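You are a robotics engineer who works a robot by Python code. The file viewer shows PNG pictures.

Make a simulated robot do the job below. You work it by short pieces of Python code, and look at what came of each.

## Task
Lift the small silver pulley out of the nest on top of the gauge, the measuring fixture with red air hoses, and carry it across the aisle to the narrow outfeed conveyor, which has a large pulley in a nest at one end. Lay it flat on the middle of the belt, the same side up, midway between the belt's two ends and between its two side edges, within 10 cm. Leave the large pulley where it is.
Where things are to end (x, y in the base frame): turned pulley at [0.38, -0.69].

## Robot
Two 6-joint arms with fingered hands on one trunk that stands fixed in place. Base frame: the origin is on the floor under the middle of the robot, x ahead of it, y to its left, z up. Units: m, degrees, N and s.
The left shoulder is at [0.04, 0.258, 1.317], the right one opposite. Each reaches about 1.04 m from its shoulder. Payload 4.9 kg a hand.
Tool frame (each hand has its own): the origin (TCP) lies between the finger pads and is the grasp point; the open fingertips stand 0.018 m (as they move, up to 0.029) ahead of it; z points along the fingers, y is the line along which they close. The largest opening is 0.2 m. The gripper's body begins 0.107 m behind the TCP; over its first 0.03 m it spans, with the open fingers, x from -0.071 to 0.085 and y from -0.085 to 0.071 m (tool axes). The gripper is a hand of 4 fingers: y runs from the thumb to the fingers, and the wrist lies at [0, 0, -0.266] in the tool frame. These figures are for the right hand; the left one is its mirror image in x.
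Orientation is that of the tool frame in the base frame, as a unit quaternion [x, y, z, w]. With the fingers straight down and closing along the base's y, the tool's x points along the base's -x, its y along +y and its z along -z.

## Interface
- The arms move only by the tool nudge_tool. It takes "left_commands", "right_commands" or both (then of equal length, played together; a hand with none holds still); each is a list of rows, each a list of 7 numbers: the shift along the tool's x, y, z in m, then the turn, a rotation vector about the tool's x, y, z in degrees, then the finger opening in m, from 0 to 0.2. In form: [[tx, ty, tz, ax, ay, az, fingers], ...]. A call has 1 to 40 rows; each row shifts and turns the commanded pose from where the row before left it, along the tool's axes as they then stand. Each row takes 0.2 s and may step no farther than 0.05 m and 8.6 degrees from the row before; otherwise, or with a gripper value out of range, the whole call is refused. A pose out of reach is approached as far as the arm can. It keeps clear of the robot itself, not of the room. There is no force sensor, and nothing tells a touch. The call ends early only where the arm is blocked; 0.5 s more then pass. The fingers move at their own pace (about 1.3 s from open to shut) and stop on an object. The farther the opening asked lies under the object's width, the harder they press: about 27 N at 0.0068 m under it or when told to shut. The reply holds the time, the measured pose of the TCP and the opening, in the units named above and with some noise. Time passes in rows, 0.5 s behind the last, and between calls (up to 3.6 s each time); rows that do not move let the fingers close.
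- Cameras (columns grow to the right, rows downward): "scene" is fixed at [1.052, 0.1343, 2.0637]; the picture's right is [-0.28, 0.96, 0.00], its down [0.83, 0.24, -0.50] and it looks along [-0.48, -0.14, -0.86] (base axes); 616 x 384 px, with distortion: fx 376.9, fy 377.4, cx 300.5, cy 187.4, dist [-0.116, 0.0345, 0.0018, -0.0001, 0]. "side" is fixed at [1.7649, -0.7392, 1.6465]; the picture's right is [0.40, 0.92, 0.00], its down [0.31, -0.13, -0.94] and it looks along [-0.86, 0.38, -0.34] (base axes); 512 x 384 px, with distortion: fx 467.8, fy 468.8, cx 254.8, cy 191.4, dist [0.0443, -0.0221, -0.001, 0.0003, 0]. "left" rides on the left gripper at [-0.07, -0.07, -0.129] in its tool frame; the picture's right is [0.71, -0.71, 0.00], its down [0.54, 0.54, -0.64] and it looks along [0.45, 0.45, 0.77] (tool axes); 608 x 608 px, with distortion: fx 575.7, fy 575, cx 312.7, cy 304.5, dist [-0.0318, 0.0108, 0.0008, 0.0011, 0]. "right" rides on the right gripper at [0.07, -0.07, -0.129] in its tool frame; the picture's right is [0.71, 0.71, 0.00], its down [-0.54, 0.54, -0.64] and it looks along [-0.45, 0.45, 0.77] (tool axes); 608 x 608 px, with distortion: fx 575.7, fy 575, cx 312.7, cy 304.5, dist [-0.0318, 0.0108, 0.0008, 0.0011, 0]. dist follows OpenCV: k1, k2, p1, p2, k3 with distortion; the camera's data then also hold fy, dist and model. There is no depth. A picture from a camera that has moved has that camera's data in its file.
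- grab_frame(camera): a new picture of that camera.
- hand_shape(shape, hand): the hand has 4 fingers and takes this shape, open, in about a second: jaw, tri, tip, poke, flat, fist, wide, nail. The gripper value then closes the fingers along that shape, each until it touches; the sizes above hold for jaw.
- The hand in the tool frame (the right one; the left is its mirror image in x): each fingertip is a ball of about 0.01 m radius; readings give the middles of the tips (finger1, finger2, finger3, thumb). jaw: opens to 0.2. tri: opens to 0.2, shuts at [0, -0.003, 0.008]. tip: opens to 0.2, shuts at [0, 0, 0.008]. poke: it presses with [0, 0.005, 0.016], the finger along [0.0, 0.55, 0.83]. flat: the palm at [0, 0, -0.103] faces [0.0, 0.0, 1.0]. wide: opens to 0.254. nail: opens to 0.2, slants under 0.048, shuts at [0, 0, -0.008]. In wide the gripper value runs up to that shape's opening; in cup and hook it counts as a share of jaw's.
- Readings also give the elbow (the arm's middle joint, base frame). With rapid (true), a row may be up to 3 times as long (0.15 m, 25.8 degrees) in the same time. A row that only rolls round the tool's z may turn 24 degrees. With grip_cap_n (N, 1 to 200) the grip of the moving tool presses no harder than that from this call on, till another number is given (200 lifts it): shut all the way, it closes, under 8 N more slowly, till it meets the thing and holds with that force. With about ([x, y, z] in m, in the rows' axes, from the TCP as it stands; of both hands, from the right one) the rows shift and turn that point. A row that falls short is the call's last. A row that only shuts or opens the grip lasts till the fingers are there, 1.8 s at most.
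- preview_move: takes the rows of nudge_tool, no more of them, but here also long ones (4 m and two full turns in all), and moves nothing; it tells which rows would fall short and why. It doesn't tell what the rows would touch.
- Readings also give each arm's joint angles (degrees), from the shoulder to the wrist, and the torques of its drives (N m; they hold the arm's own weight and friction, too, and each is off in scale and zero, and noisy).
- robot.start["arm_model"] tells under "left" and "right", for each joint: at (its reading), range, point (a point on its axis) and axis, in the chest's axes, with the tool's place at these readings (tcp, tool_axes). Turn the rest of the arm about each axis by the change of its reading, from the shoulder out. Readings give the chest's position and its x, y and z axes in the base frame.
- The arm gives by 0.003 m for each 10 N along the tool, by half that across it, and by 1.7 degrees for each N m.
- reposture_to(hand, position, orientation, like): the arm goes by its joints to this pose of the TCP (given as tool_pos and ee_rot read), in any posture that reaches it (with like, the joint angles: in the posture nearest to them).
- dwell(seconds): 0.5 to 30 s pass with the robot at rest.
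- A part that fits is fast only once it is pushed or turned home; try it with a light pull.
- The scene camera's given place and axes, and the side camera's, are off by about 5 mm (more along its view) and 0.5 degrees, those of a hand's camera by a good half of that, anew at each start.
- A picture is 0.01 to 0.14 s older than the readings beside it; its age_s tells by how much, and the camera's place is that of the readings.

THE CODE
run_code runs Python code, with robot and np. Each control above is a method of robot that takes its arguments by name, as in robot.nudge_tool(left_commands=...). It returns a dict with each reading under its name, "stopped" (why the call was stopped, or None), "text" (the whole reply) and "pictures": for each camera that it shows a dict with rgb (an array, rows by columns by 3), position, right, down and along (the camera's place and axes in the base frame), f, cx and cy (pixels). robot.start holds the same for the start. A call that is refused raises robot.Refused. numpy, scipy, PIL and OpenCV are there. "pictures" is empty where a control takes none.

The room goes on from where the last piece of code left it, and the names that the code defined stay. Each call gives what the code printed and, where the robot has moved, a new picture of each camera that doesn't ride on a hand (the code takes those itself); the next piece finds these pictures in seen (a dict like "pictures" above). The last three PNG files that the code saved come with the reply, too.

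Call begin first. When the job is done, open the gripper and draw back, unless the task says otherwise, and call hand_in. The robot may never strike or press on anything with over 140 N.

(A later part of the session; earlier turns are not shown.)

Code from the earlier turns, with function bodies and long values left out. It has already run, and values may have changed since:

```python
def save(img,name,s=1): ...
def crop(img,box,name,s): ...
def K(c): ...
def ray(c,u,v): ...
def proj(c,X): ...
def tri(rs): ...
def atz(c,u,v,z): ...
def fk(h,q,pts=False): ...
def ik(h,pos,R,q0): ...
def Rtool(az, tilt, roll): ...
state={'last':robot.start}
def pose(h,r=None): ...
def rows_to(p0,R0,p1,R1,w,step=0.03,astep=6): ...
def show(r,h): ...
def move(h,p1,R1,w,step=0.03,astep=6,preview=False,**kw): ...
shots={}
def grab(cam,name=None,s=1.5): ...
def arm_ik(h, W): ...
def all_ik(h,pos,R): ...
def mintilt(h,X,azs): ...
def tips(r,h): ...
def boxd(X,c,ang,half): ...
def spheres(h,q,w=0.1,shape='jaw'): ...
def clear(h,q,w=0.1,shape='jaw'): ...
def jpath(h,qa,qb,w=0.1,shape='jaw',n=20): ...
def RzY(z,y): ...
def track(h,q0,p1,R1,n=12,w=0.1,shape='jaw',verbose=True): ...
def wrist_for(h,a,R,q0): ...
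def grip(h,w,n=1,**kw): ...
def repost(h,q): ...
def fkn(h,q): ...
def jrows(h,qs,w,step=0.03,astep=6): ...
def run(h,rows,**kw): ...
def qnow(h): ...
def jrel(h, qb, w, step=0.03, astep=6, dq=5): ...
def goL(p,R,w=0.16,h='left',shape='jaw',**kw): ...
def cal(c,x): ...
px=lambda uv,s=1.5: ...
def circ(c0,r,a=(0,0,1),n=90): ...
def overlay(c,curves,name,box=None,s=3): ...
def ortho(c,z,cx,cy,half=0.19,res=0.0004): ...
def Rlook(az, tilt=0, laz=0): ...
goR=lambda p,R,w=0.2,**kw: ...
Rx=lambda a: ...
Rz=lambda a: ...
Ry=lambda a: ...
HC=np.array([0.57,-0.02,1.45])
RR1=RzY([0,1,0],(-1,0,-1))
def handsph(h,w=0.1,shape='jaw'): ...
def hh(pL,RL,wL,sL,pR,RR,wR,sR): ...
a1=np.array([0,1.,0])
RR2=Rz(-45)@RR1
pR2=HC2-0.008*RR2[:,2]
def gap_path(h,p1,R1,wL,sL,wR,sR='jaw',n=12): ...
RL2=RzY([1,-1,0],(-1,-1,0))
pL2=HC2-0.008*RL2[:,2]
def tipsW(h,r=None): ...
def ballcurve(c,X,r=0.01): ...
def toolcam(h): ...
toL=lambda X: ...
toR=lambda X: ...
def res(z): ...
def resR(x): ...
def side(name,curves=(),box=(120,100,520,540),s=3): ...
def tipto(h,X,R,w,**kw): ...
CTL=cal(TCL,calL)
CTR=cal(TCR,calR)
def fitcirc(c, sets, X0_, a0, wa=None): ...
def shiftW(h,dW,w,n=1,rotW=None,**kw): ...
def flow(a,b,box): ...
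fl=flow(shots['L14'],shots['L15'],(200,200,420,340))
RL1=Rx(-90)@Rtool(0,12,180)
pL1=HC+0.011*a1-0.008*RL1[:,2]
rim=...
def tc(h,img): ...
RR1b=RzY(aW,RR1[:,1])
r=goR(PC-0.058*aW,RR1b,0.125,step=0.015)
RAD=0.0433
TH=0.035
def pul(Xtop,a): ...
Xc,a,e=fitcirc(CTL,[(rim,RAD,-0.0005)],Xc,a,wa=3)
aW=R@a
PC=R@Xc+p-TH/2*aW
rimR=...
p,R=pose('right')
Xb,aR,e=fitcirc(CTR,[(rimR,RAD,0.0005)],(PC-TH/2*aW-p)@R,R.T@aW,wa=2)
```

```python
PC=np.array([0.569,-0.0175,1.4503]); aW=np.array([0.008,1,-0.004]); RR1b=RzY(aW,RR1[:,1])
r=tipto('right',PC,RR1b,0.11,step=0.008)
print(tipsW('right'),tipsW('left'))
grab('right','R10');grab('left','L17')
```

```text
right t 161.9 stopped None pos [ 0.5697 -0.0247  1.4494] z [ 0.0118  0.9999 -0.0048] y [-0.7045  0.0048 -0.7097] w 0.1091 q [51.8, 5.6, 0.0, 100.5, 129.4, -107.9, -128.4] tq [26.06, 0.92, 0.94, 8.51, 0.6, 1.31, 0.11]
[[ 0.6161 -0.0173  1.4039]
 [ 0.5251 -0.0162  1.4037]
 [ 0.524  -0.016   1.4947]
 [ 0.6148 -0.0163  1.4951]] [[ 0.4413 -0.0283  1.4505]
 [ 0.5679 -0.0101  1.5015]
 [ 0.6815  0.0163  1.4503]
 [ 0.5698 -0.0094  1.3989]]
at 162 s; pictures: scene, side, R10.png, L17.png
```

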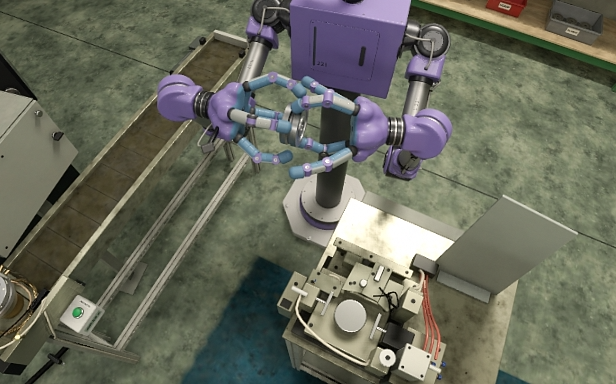

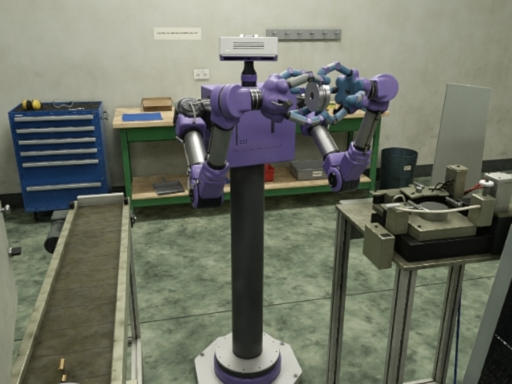

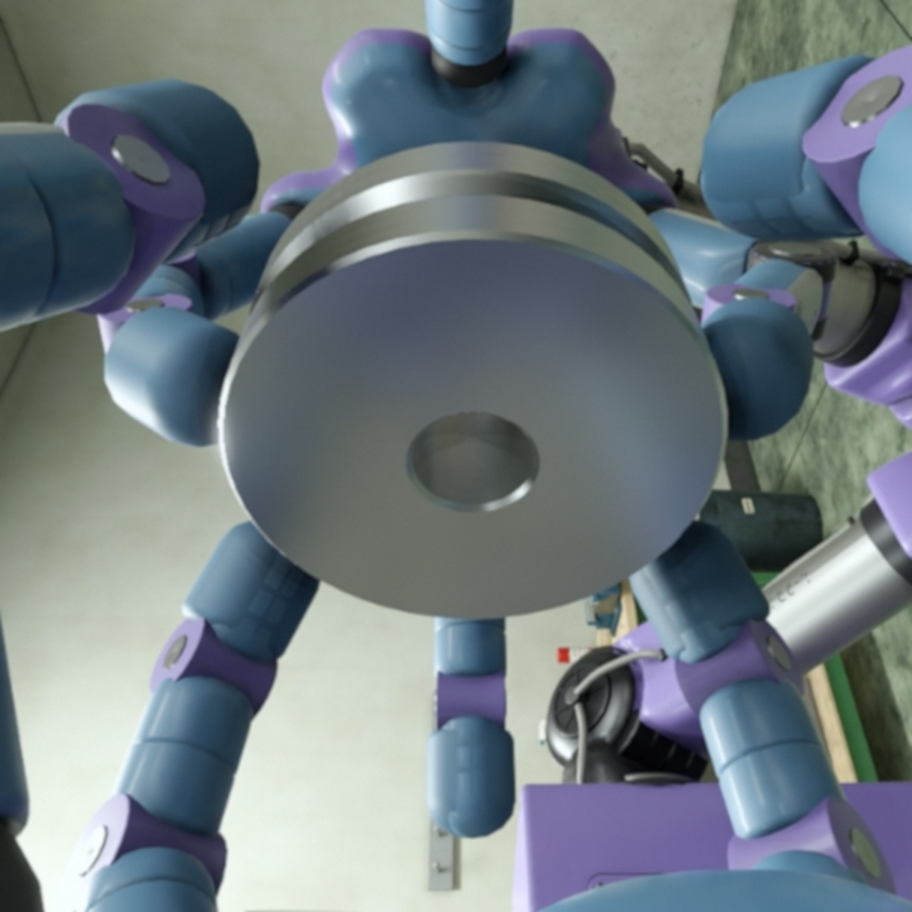

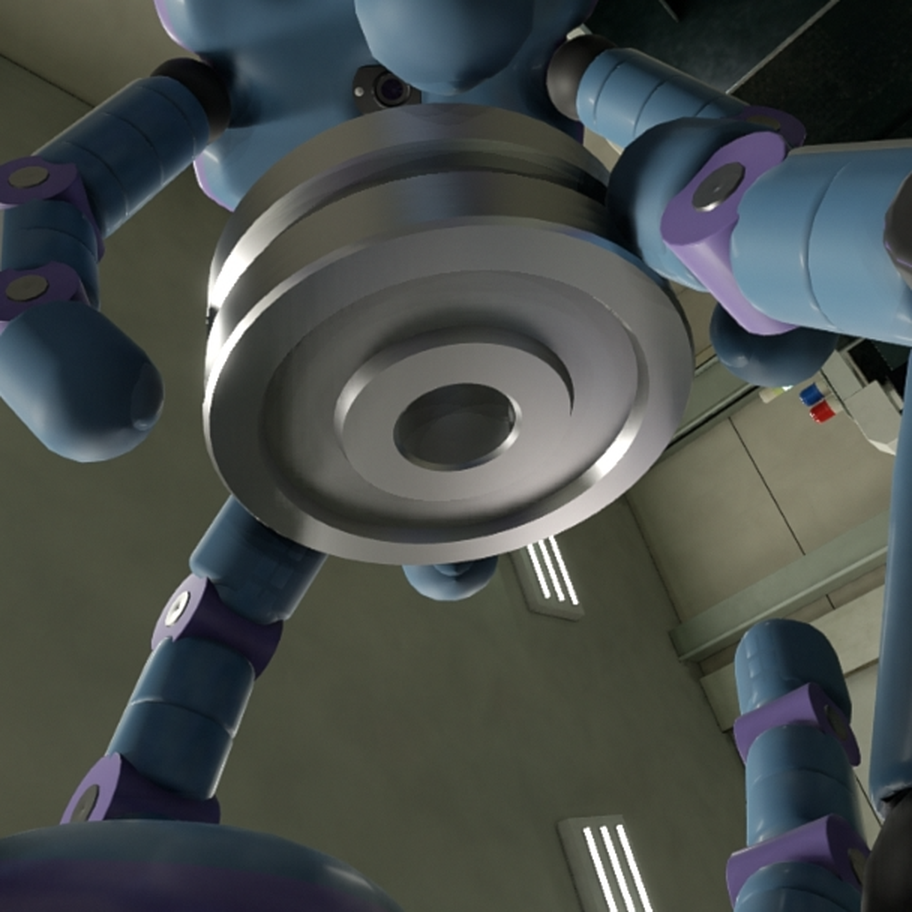

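```python
grip('right',0.092); grip('right',0.07); r=robot.dwell(seconds=1.0); state['last']=r; tips(r,'right'); tips(r,'left'); show(r,'right'); show(r,'left')
grab('right','R11');grab('left','L18')
```

```text
right jaw 0.0916 [[0.0565, 0.0003, 0.008], [-0.0001, 0.0563, 0.0077], [-0.0545, 0.0001, 0.0081], [-0.0006, -0.0558, 0.0076]]
right jaw 0.0865 [[0.0513, 0.0003, 0.0069], [0.0, 0.0513, 0.0067], [-0.0518, 0.0002, 0.0072], [-0.0003, -0.0516, 0.0067]]
right jaw 0.0865 [[0.0513, 0.0003, 0.0069], [0.0, 0.0513, 0.0067], [-0.0518, 0.0002, 0.0072], [0.0, -0.0511, 0.0069]]
left tip 0.0844 [[-0.1289, 0.0004, -0.0003], [0.0001, 0.0508, 0.008], [0.1153, -0.0002, 0.0058], [-0.0005, -0.0519, 0.0081]]
right t 164.7 stopped None pos [ 0.5696 -0.0242  1.4498] z [ 0.0115  0.9999 -0.0017] y [-0.7036  0.0069 -0.7106] w 0.0865 q [51.8, 5.5, 0.0, 100.5, 129.3, -107.9, -128.4] tq [25.82, 0.65, 1.65, 8.32, 0.63, 1.29, 0.04]
left t 164.7 stopped None pos [ 0.5676 -0.0013  1.4506] z [ 0.2067 -0.9784 -0.0013] y [-0.0013 -0.0016  1.    ] w 0.0844 q [47.9, 0.0, 0.0, 111.0, 111.3, -103.6, 11.6] tq [35.76, -1.25, -0.23, 7.71, 1.37, 3.47, -0.01]
at 165 s; pictures: scene, side, R11.png, L18.png
```

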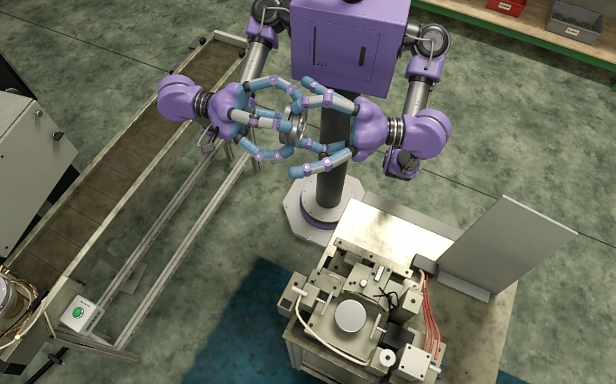

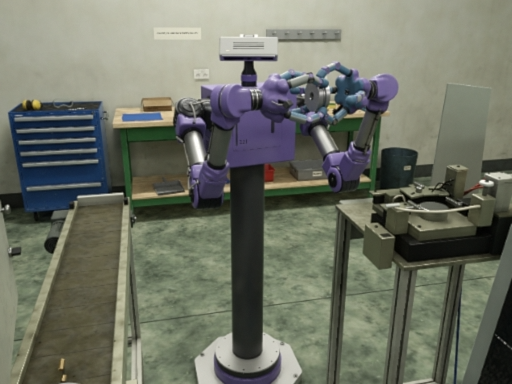

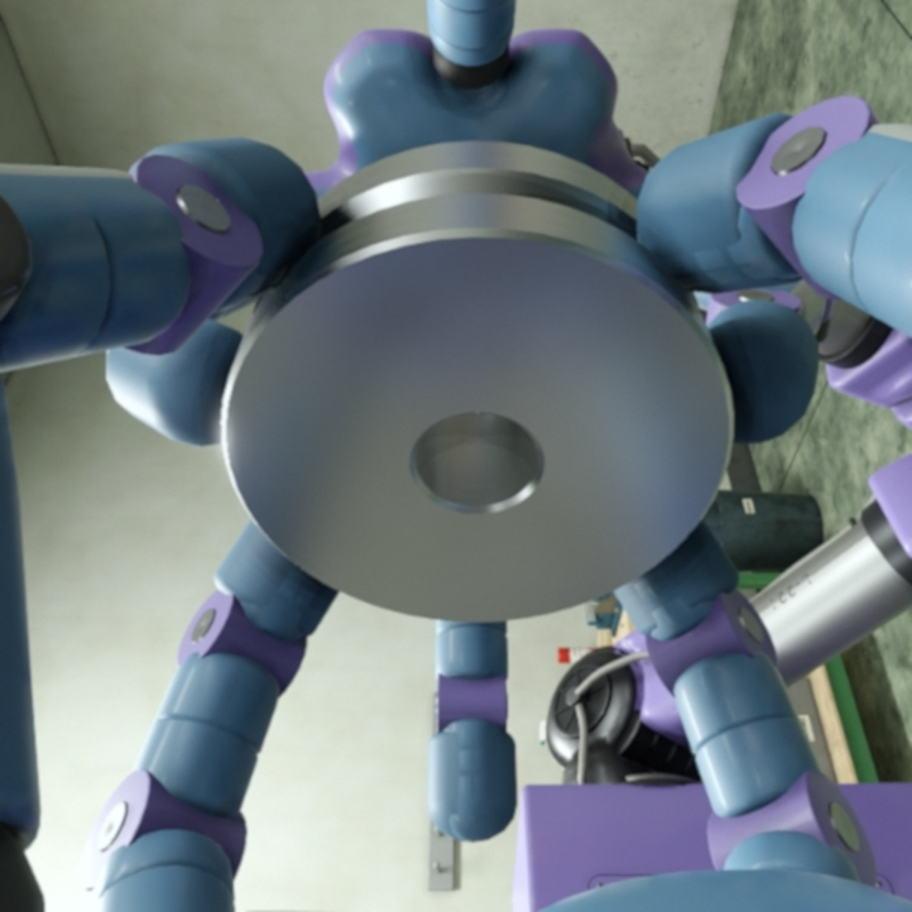

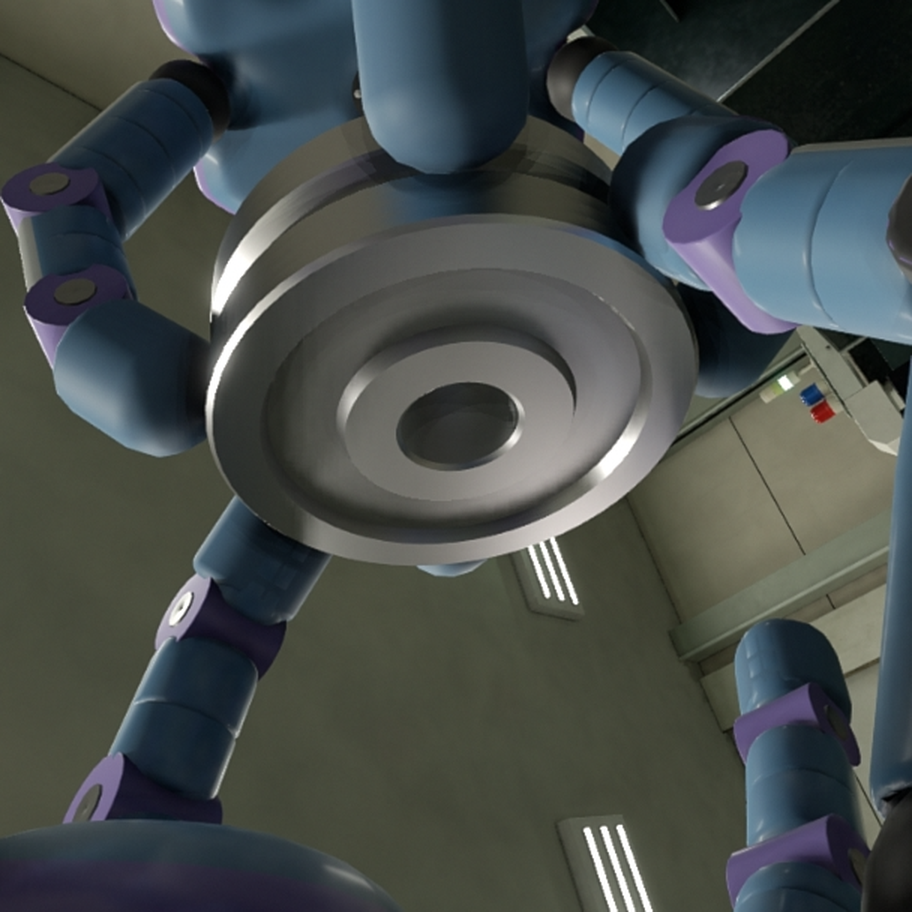

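```python
grip('left',0.09); grip('left',0.115); r=robot.dwell(seconds=0.5); state['last']=r; tips(r,'right'); tips(r,'left'); show(r,'right'); show(r,'left')
grab('right','R12'); print(flow(shots['R11'],shots['R12'],(230,230,420,400)))
```

```text
left tip 0.0893 [[-0.1289, 0.0004, -0.0003], [0.0002, 0.0531, 0.0083], [0.1153, -0.0002, 0.0058], [0.0001, -0.0566, 0.0079]]
left tip 0.1151 [[-0.1441, 0.0, -0.012], [-0.0001, 0.0674, 0.0076], [0.1411, 0.0001, -0.0076], [0.0003, -0.0675, 0.0084]]
right jaw 0.0864 [[0.052, 0.0, 0.0074], [-0.0003, 0.0519, 0.0063], [-0.0513, 0.0002, 0.0067], [0.0, -0.0511, 0.0069]]
left tip 0.1151 [[-0.1461, 0.0002, -0.0129], [-0.0001, 0.0674, 0.0076], [0.1368, 0.0005, -0.0059], [0.0003, -0.0675, 0.0084]]
right t 167.1 stopped None pos [ 0.5687 -0.0241  1.4486] z [ 0.0086  0.9999 -0.0051] y [-0.7049  0.0025 -0.7093] w 0.0864 q [51.8, 5.6, 0.0, 100.5, 129.4, -108.0, -128.4] tq [28.78, -0.91, 1.51, 9.52, 1.13, 2.47, 0.14]
left t 167.1 stopped None pos [ 0.5674 -0.0013  1.4504] z [ 0.2067 -0.9784  0.0016] y [-0.0016  0.0013  1.    ] w 0.1151 q [47.8, 0.2, 0.0, 111.0, 111.4, -103.4, 11.5] tq [31.58, -1.06, -0.1, 6.33, 0.77, 1.83, -0.03]
((0.806575897277952, 0.8461645207315485), 0.8720772923142822)
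at 167 s; pictures: scene, side, R12.png
```

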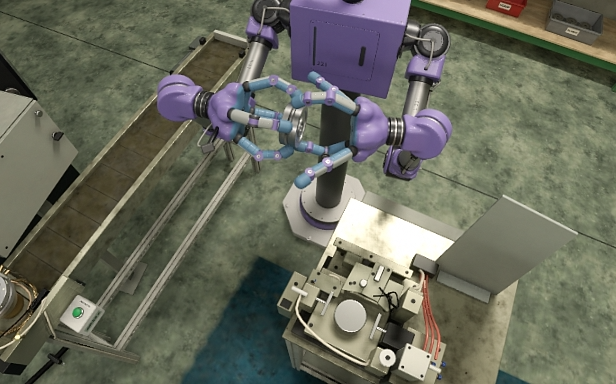

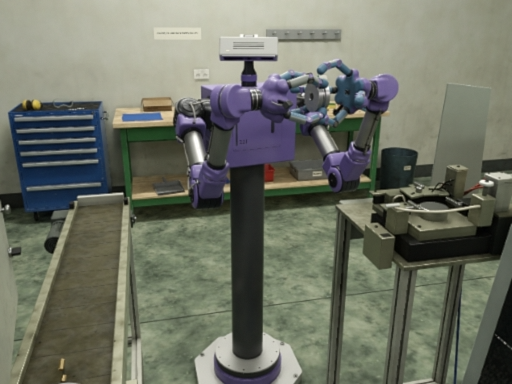

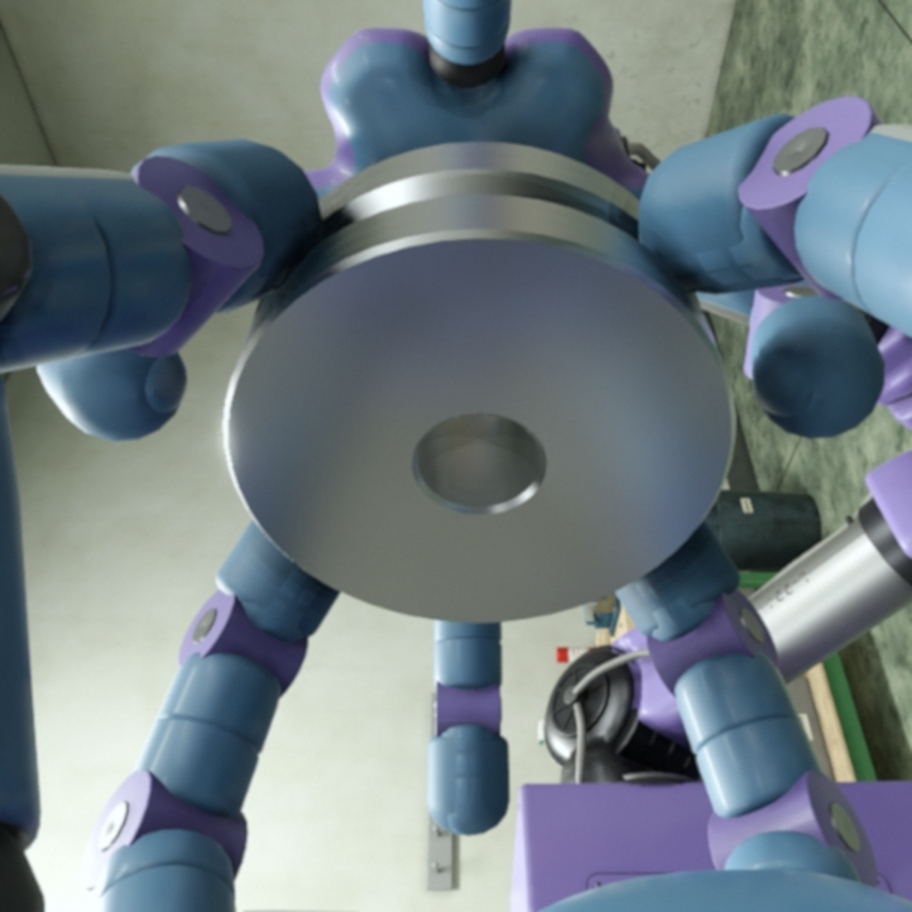

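```python
WR=0.07
r=shiftW('right',[0,-0.14,0],WR,n=12); tips(r,'right')
grip('left',0.06)
assert gap_path('left',pL2-0.13*RL2[:,2],RL2,0.06,'tip',0.085)>0.03
r=goL(pL2-0.13*RL2[:,2],RL2,0.06,shape='tip')
assert gap_path('right',pR2-0.08*RR2[:,2],RR2,0.06,'tip',0.085)>0.03
r=goR(pR2-0.08*RR2[:,2],RR2,WR,step=0.015,astep=3)
r=goR(pR2,RR2,WR,step=0.012); tips(r,'right'); tips(r,'left')
grab('right','R13'); print(flow(shots['R12'],shots['R13'],(230,230,420,400))); grab('left','L19')
```

```text
right t 170.4 stopped None pos [ 0.5675 -0.1655  1.4482] z [ 0.0086  0.9999 -0.0051] y [-0.7049  0.0025 -0.7093] w 0.0864 q [51.3, 27.9, 0.0, 95.2, 150.8, -106.0, -135.7] tq [27.19, 5.0, 1.55, 9.06, 1.33, 2.48, 0.01]
right jaw 0.0864 [[0.052, 0.0, 0.0074], [-0.0003, 0.0519, 0.0063], [-0.0513, 0.0002, 0.0067], [0.0, -0.0511, 0.0069]]
left tip 0.0598 [[-0.1448, 0.0, -0.012], [0.0004, 0.0391, 0.0081], [0.1455, 0.0001, -0.014], [-0.0003, -0.0389, 0.0079]]
hand gap 0.131
track end [ 46.   9.   0. 125.  81. -95. -64.] err 0.0000 maxstep 8 {'panel': 0.1, 'table': 0.09, 'gauge': 0.1, 'trunk': 0.06}
left t 175.8 stopped None pos [0.6134 0.0987 1.4709] z [ 0.7061 -0.7081 -0.0052] y [-0.7081 -0.7062  0.0022] w 0.0599 q [46.2, 9.3, 0.0, 124.7, 81.5, -95.7, -63.9] tq [28.58, 1.12, -0.71, 5.24, -0.07, 1.78, -0.08]
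hand gap 0.086
track end [  48.   -2.    0.  119.   74.  -98. -115.] err 0.0000 maxstep 7 {'trunk': 0.05, 'col': 0.15}
right t 179.1 stopped None pos [ 0.6482 -0.0619  1.4714] z [ 0.7092  0.705  -0.0026] y [-0.5013  0.5017 -0.705 ] w 0.0864 q [48.1, -2.1, 0.0, 119.0, 73.9, -98.2, -114.7] tq [26.82, -1.39, 1.09, 9.04, 0.26, 2.27, 0.12]
track end [  51.  -13.    0.  108.   63.  -93. -126.] err 0.0000 maxstep 1 {'trunk': 0.02, 'col': 0.13}
right t 181.3 stopped None pos [ 0.7059 -0.0064  1.4687] z [0.7074 0.7068 0.0023] y [-0.4975  0.5001 -0.7088] w 0.0864 q [50.5, -13.2, 0.0, 108.3, 63.2, -93.0, -125.9] tq [27.96, -3.6, 0.96, 11.68, 0.54, 2.45, 0.03]
right jaw 0.0864 [[0.0519, 0.0, 0.0061], [-0.0003, 0.0519, 0.0063], [-0.0513, 0.0002, 0.0067], [0.0, -0.0511, 0.0069]]
left tip 0.0599 [[-0.1448, 0.0, -0.012], [0.0004, 0.0391, 0.0081], [0.1455, 0.0001, -0.014], [-0.0003, -0.0389, 0.0079]]
((-1.98902975336253, -5.860719238183819), 0.02404456756733082)
at 181 s; pictures: scene, side, R13.png, L19.png
```

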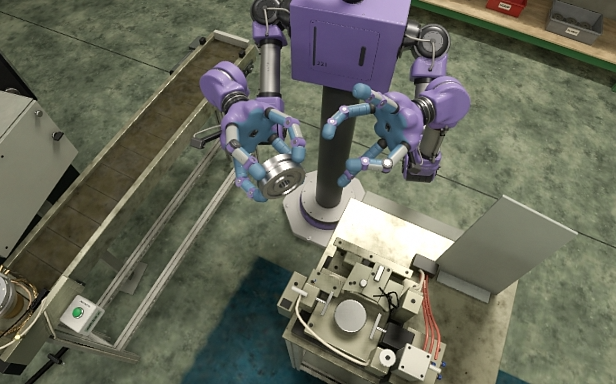

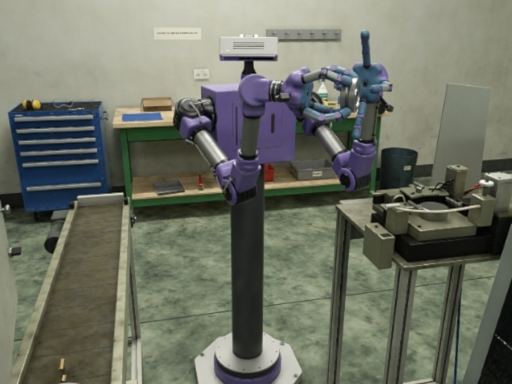

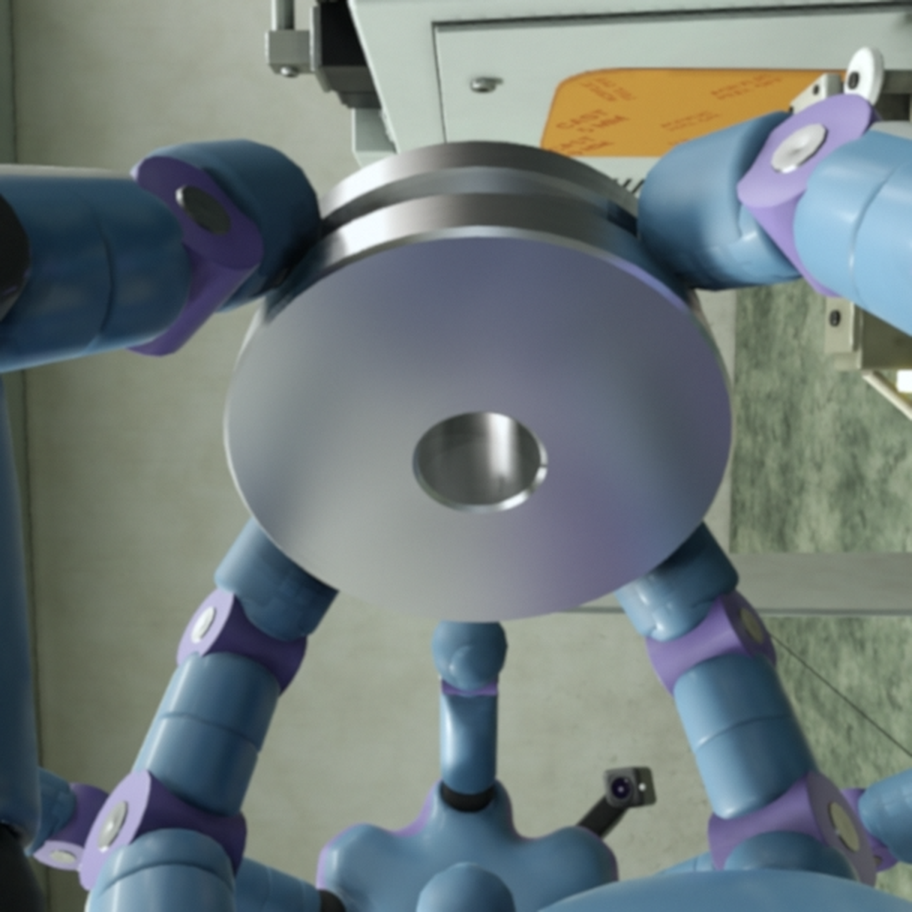

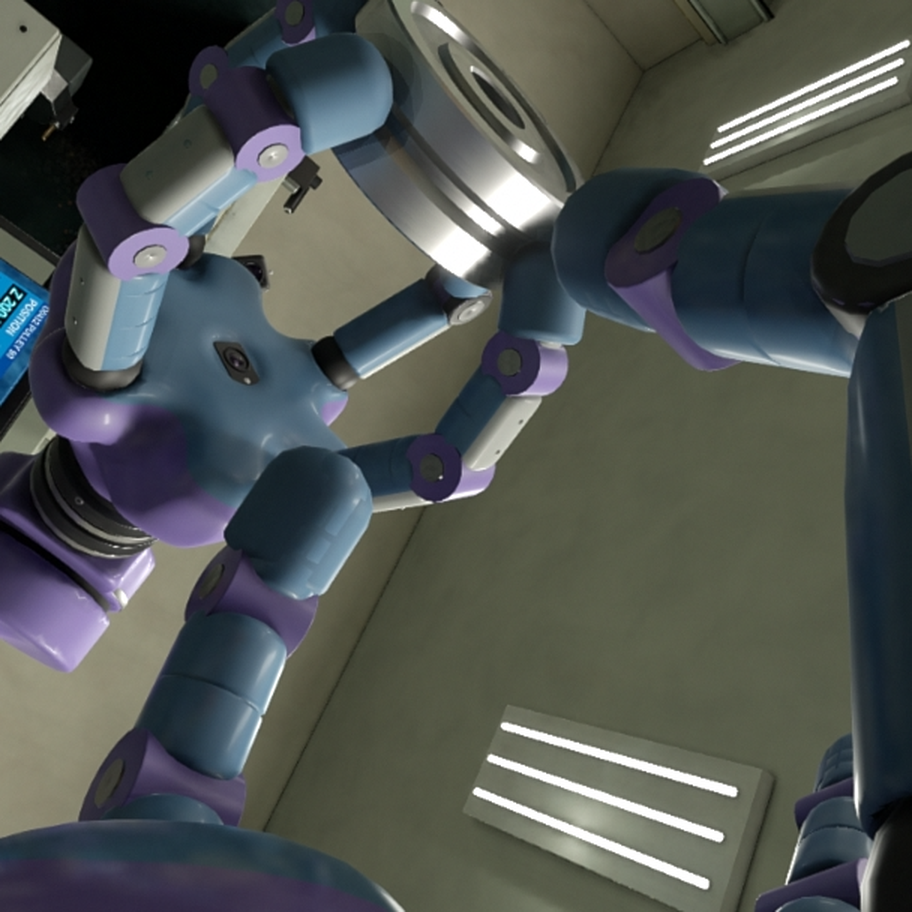

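```python
rimR=[px(p) for p in [(224,430),(238,360),(275,300),(340,252),(410,231),(480,226),(560,236),(630,264),(690,310),(725,375),(734,430),(715,505),(660,565),(570,608),(480,620),(390,608),(300,567),(245,505)]]
Xb,aR,e=fitcirc(CTR,[(rimR,RAD,0.0005)],[0,0,-0.01],[0,0,1.],wa=2); print(Xb,aR,e)
p,R=pose('right'); PC=R@(Xb+TH/2*aR)+p; aW=R@aR; print(PC,aW)
overlay(tc('right',shots['R13']),pul(Xb+TH*aR,aR),'a.png',(120,60,520,440),3)
zL=np.array([1,-1,0.]); zL-=aW*(zL@aW); RL2b=RzY(zL,-aW)
r=tipto('left',PC-0.07*RL2b[:,2],RL2b,0.06,step=0.012)
p,R=pose('left'); grab('left','L20'); overlay(tc('left',shots['L20']),pul((PC+TH/2*aW-p)@R,R.T@aW),'L20.png',s=2)
```

```text
[ 0.0006 -0.0011 -0.0112] [0.018  0.0073 0.9998] 0.9514055409552956
[ 0.7113 -0.0029  1.4688] [ 0.7127  0.7013 -0.0156]
left t 183.0 stopped None pos [0.6556 0.0523 1.4675] z [ 0.7052 -0.709  -0.0003] y [-0.7089 -0.7052  0.0139] w 0.0599 q [47.7, -4.8, 0.0, 117.8, 72.0, -97.8, -71.3] tq [31.17, -1.82, -0.28, 6.05, 0.29, 1.69, -0.04]
at 183 s; pictures: scene, side, a.png, L20.png
```

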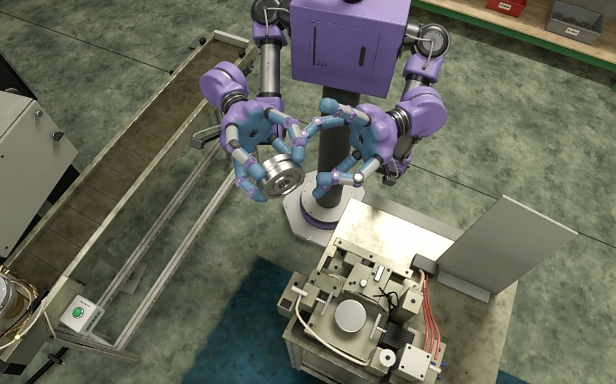

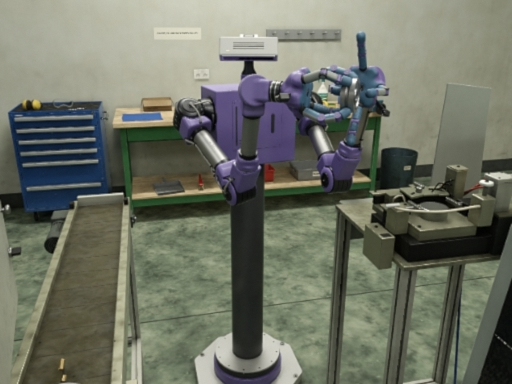

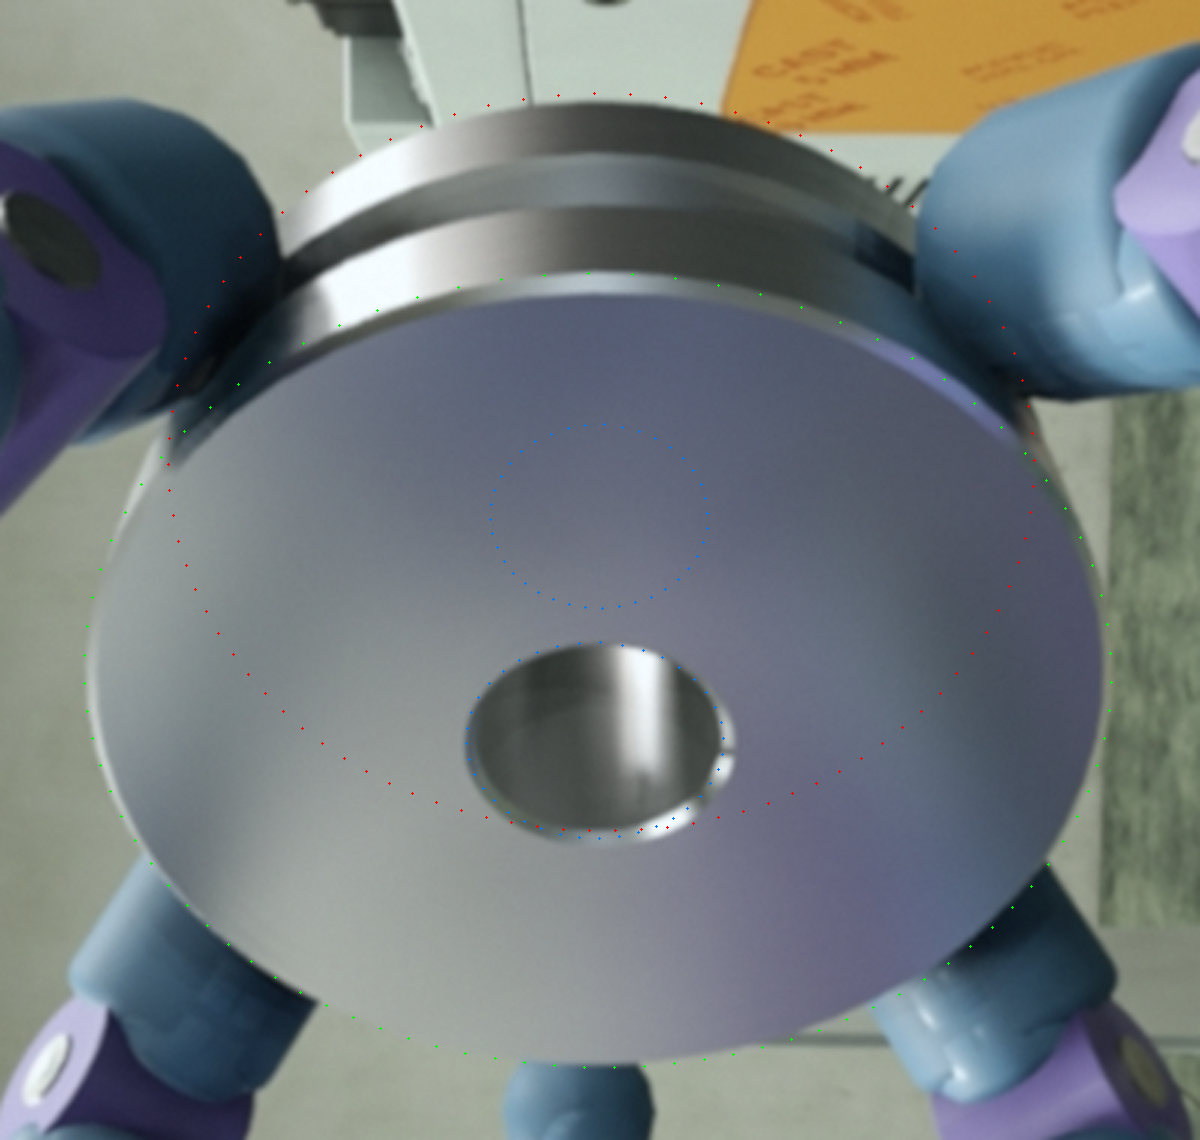

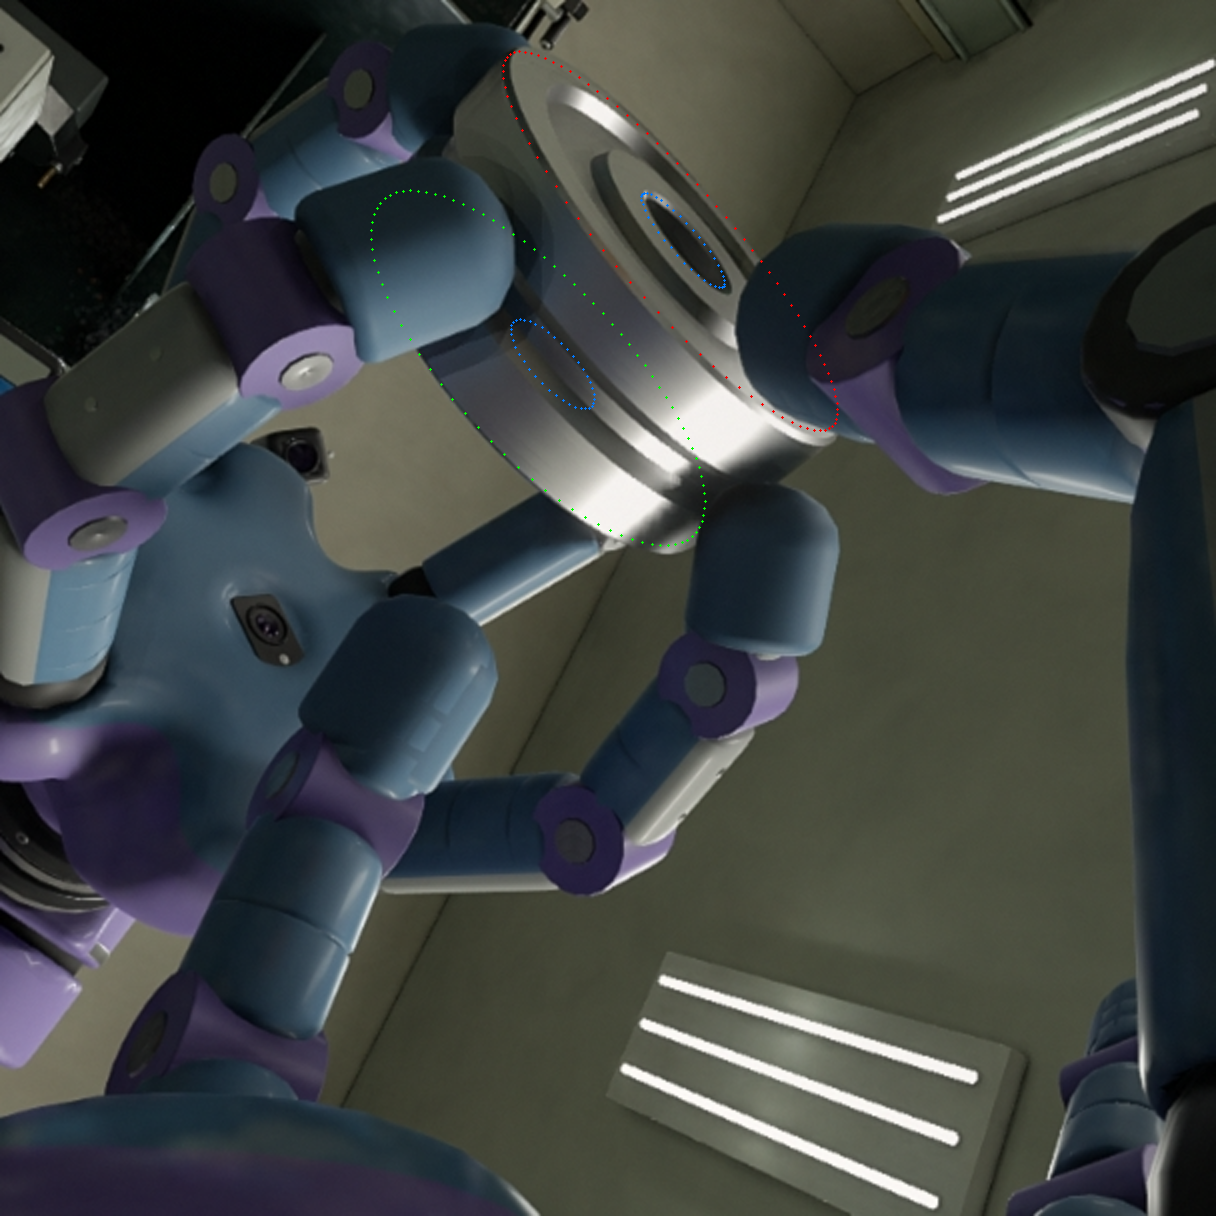

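```python
r=tipto('left',PC+0.0003*RL2b[:,2],RL2b,0.06,step=0.008)
grip('left',0.045)
print(tipsW('left'),PC,hh(*pose('left'),0.045,'tip',*pose('right'),0.085,'jaw'))
p,R=pose('left'); grab('left','L21'); overlay(tc('left',shots['L21']),pul((PC+TH/2*aW-p)@R,R.T@aW),'L21.png',s=2)
grab('right','R14')
```

```text
left t 185.2 stopped None pos [0.7065 0.0036 1.4687] z [ 0.6962 -0.7178  0.0009] y [-0.7177 -0.6961  0.0165] w 0.0599 q [50.9, -13.1, 0.0, 107.5, 63.9, -92.9, -80.3] tq [33.94, -4.77, -0.48, 7.97, 0.6, 1.69, -0.06]
left tip 0.0456 [[-0.1413, 0.0001, -0.0085], [0.0, 0.0309, 0.0069], [0.1418, 0.0003, -0.0096], [0.0, -0.0312, 0.0076]]
[[ 0.6989  0.0081  1.3273]
 [ 0.689  -0.0228  1.4691]
 [ 0.701   0.0118  1.6104]
 [ 0.7341  0.0198  1.4681]] [ 0.7113 -0.0029  1.4688] 0.03141141512852416
at 186 s; pictures: scene, side, L21.png, R14.png
```

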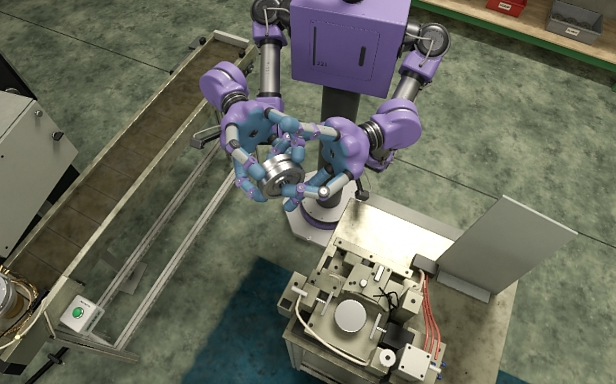

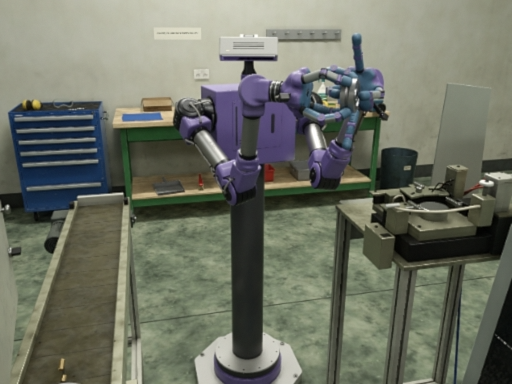

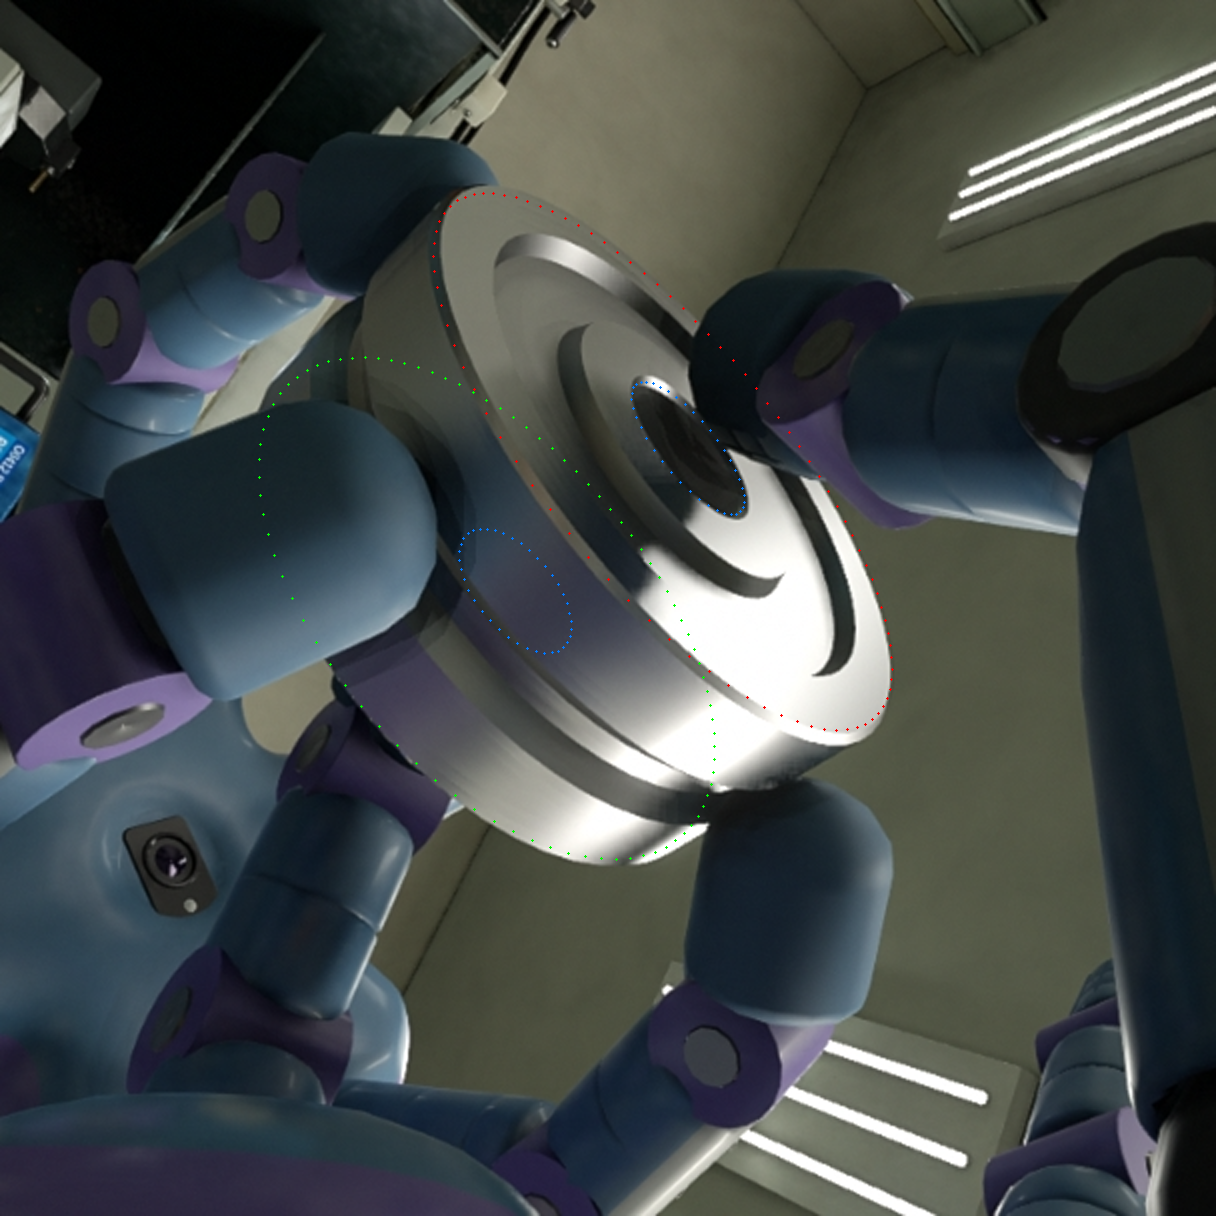

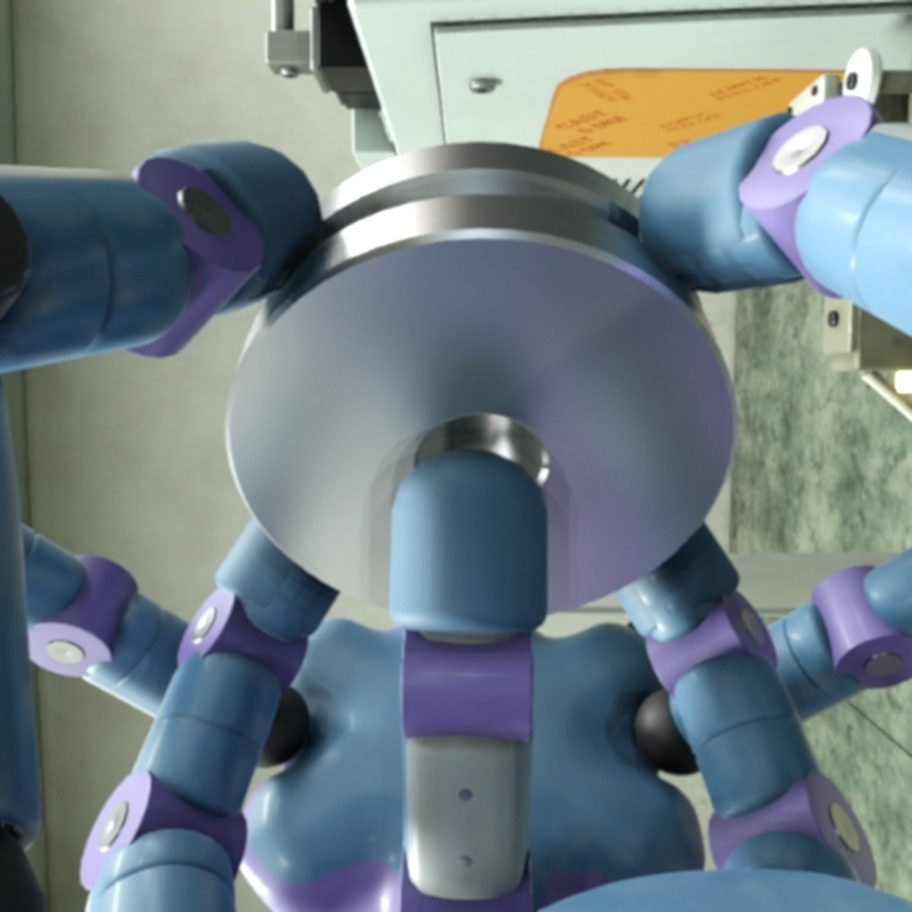

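```python
grip('left',0.052)
r=shiftW('left',np.array([0,0,-0.0018])-0.0008*aW,0.052)
grip('left',0.04); grip('left',0.022); r=robot.dwell(seconds=2.0); state['last']=r; tips(r,'left'); tips(r,'right'); show(r,'left'); show(r,'right')
grab('left','L22'); grab('right','R15')
```

```text
left tip 0.0521 [[-0.1468, 0.0002, -0.013], [0.0012, 0.0352, 0.0078], [0.1388, -0.0003, -0.007], [-0.0002, -0.034, 0.0078]]
left t 187.9 stopped None pos [0.7055 0.0027 1.4663] z [ 0.6962 -0.7178 -0.0002] y [-0.7178 -0.6962  0.0139] w 0.0521 q [50.4, -13.3, 0.0, 107.8, 63.7, -92.9, -80.4] tq [34.27, -4.35, -0.42, 7.43, 0.8, 1.71, -0.1]
left tip 0.0391 [[-0.1451, 0.0003, -0.0124], [-0.0002, 0.0275, 0.0074], [0.1457, 0.0004, -0.0116], [0.0008, -0.0289, 0.0086]]
left tip 0.0261 [[-0.1389, -0.0002, -0.0079], [0.0006, 0.0208, 0.007], [0.1402, 0.0004, -0.0095], [-0.0004, -0.0206, 0.0067]]
left tip 0.025 [[-0.1159, -0.0008, 0.0065], [0.0006, 0.0208, 0.007], [0.1172, 0.0001, 0.006], [-0.0001, -0.0193, 0.0078]]
right jaw 0.0868 [[0.0519, 0.0, 0.0061], [-0.0003, 0.0519, 0.0063], [-0.0513, 0.0002, 0.0067], [0.0, -0.0511, 0.0069]]
left t 192.1 stopped None pos [0.7054 0.0027 1.4666] z [ 0.6953 -0.7187  0.0003] y [-0.7187 -0.6952  0.0152] w 0.025 q [50.5, -13.0, 0.0, 107.6, 64.4, -92.9, -80.6] tq [32.47, -4.62, -0.31, 7.38, 0.97, 1.67, -0.11]
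right t 192.1 stopped None pos [ 0.7045 -0.0059  1.469 ] z [0.7005 0.7136 0.0008] y [-0.5038  0.4954 -0.7076] w 0.0868 q [50.5, -12.7, 0.0, 108.2, 63.9, -93.1, -125.8] tq [29.35, -3.44, 0.8, 11.46, 0.8, 2.53, 0.05]
at 192 s; pictures: scene, side, L22.png, R15.png
```

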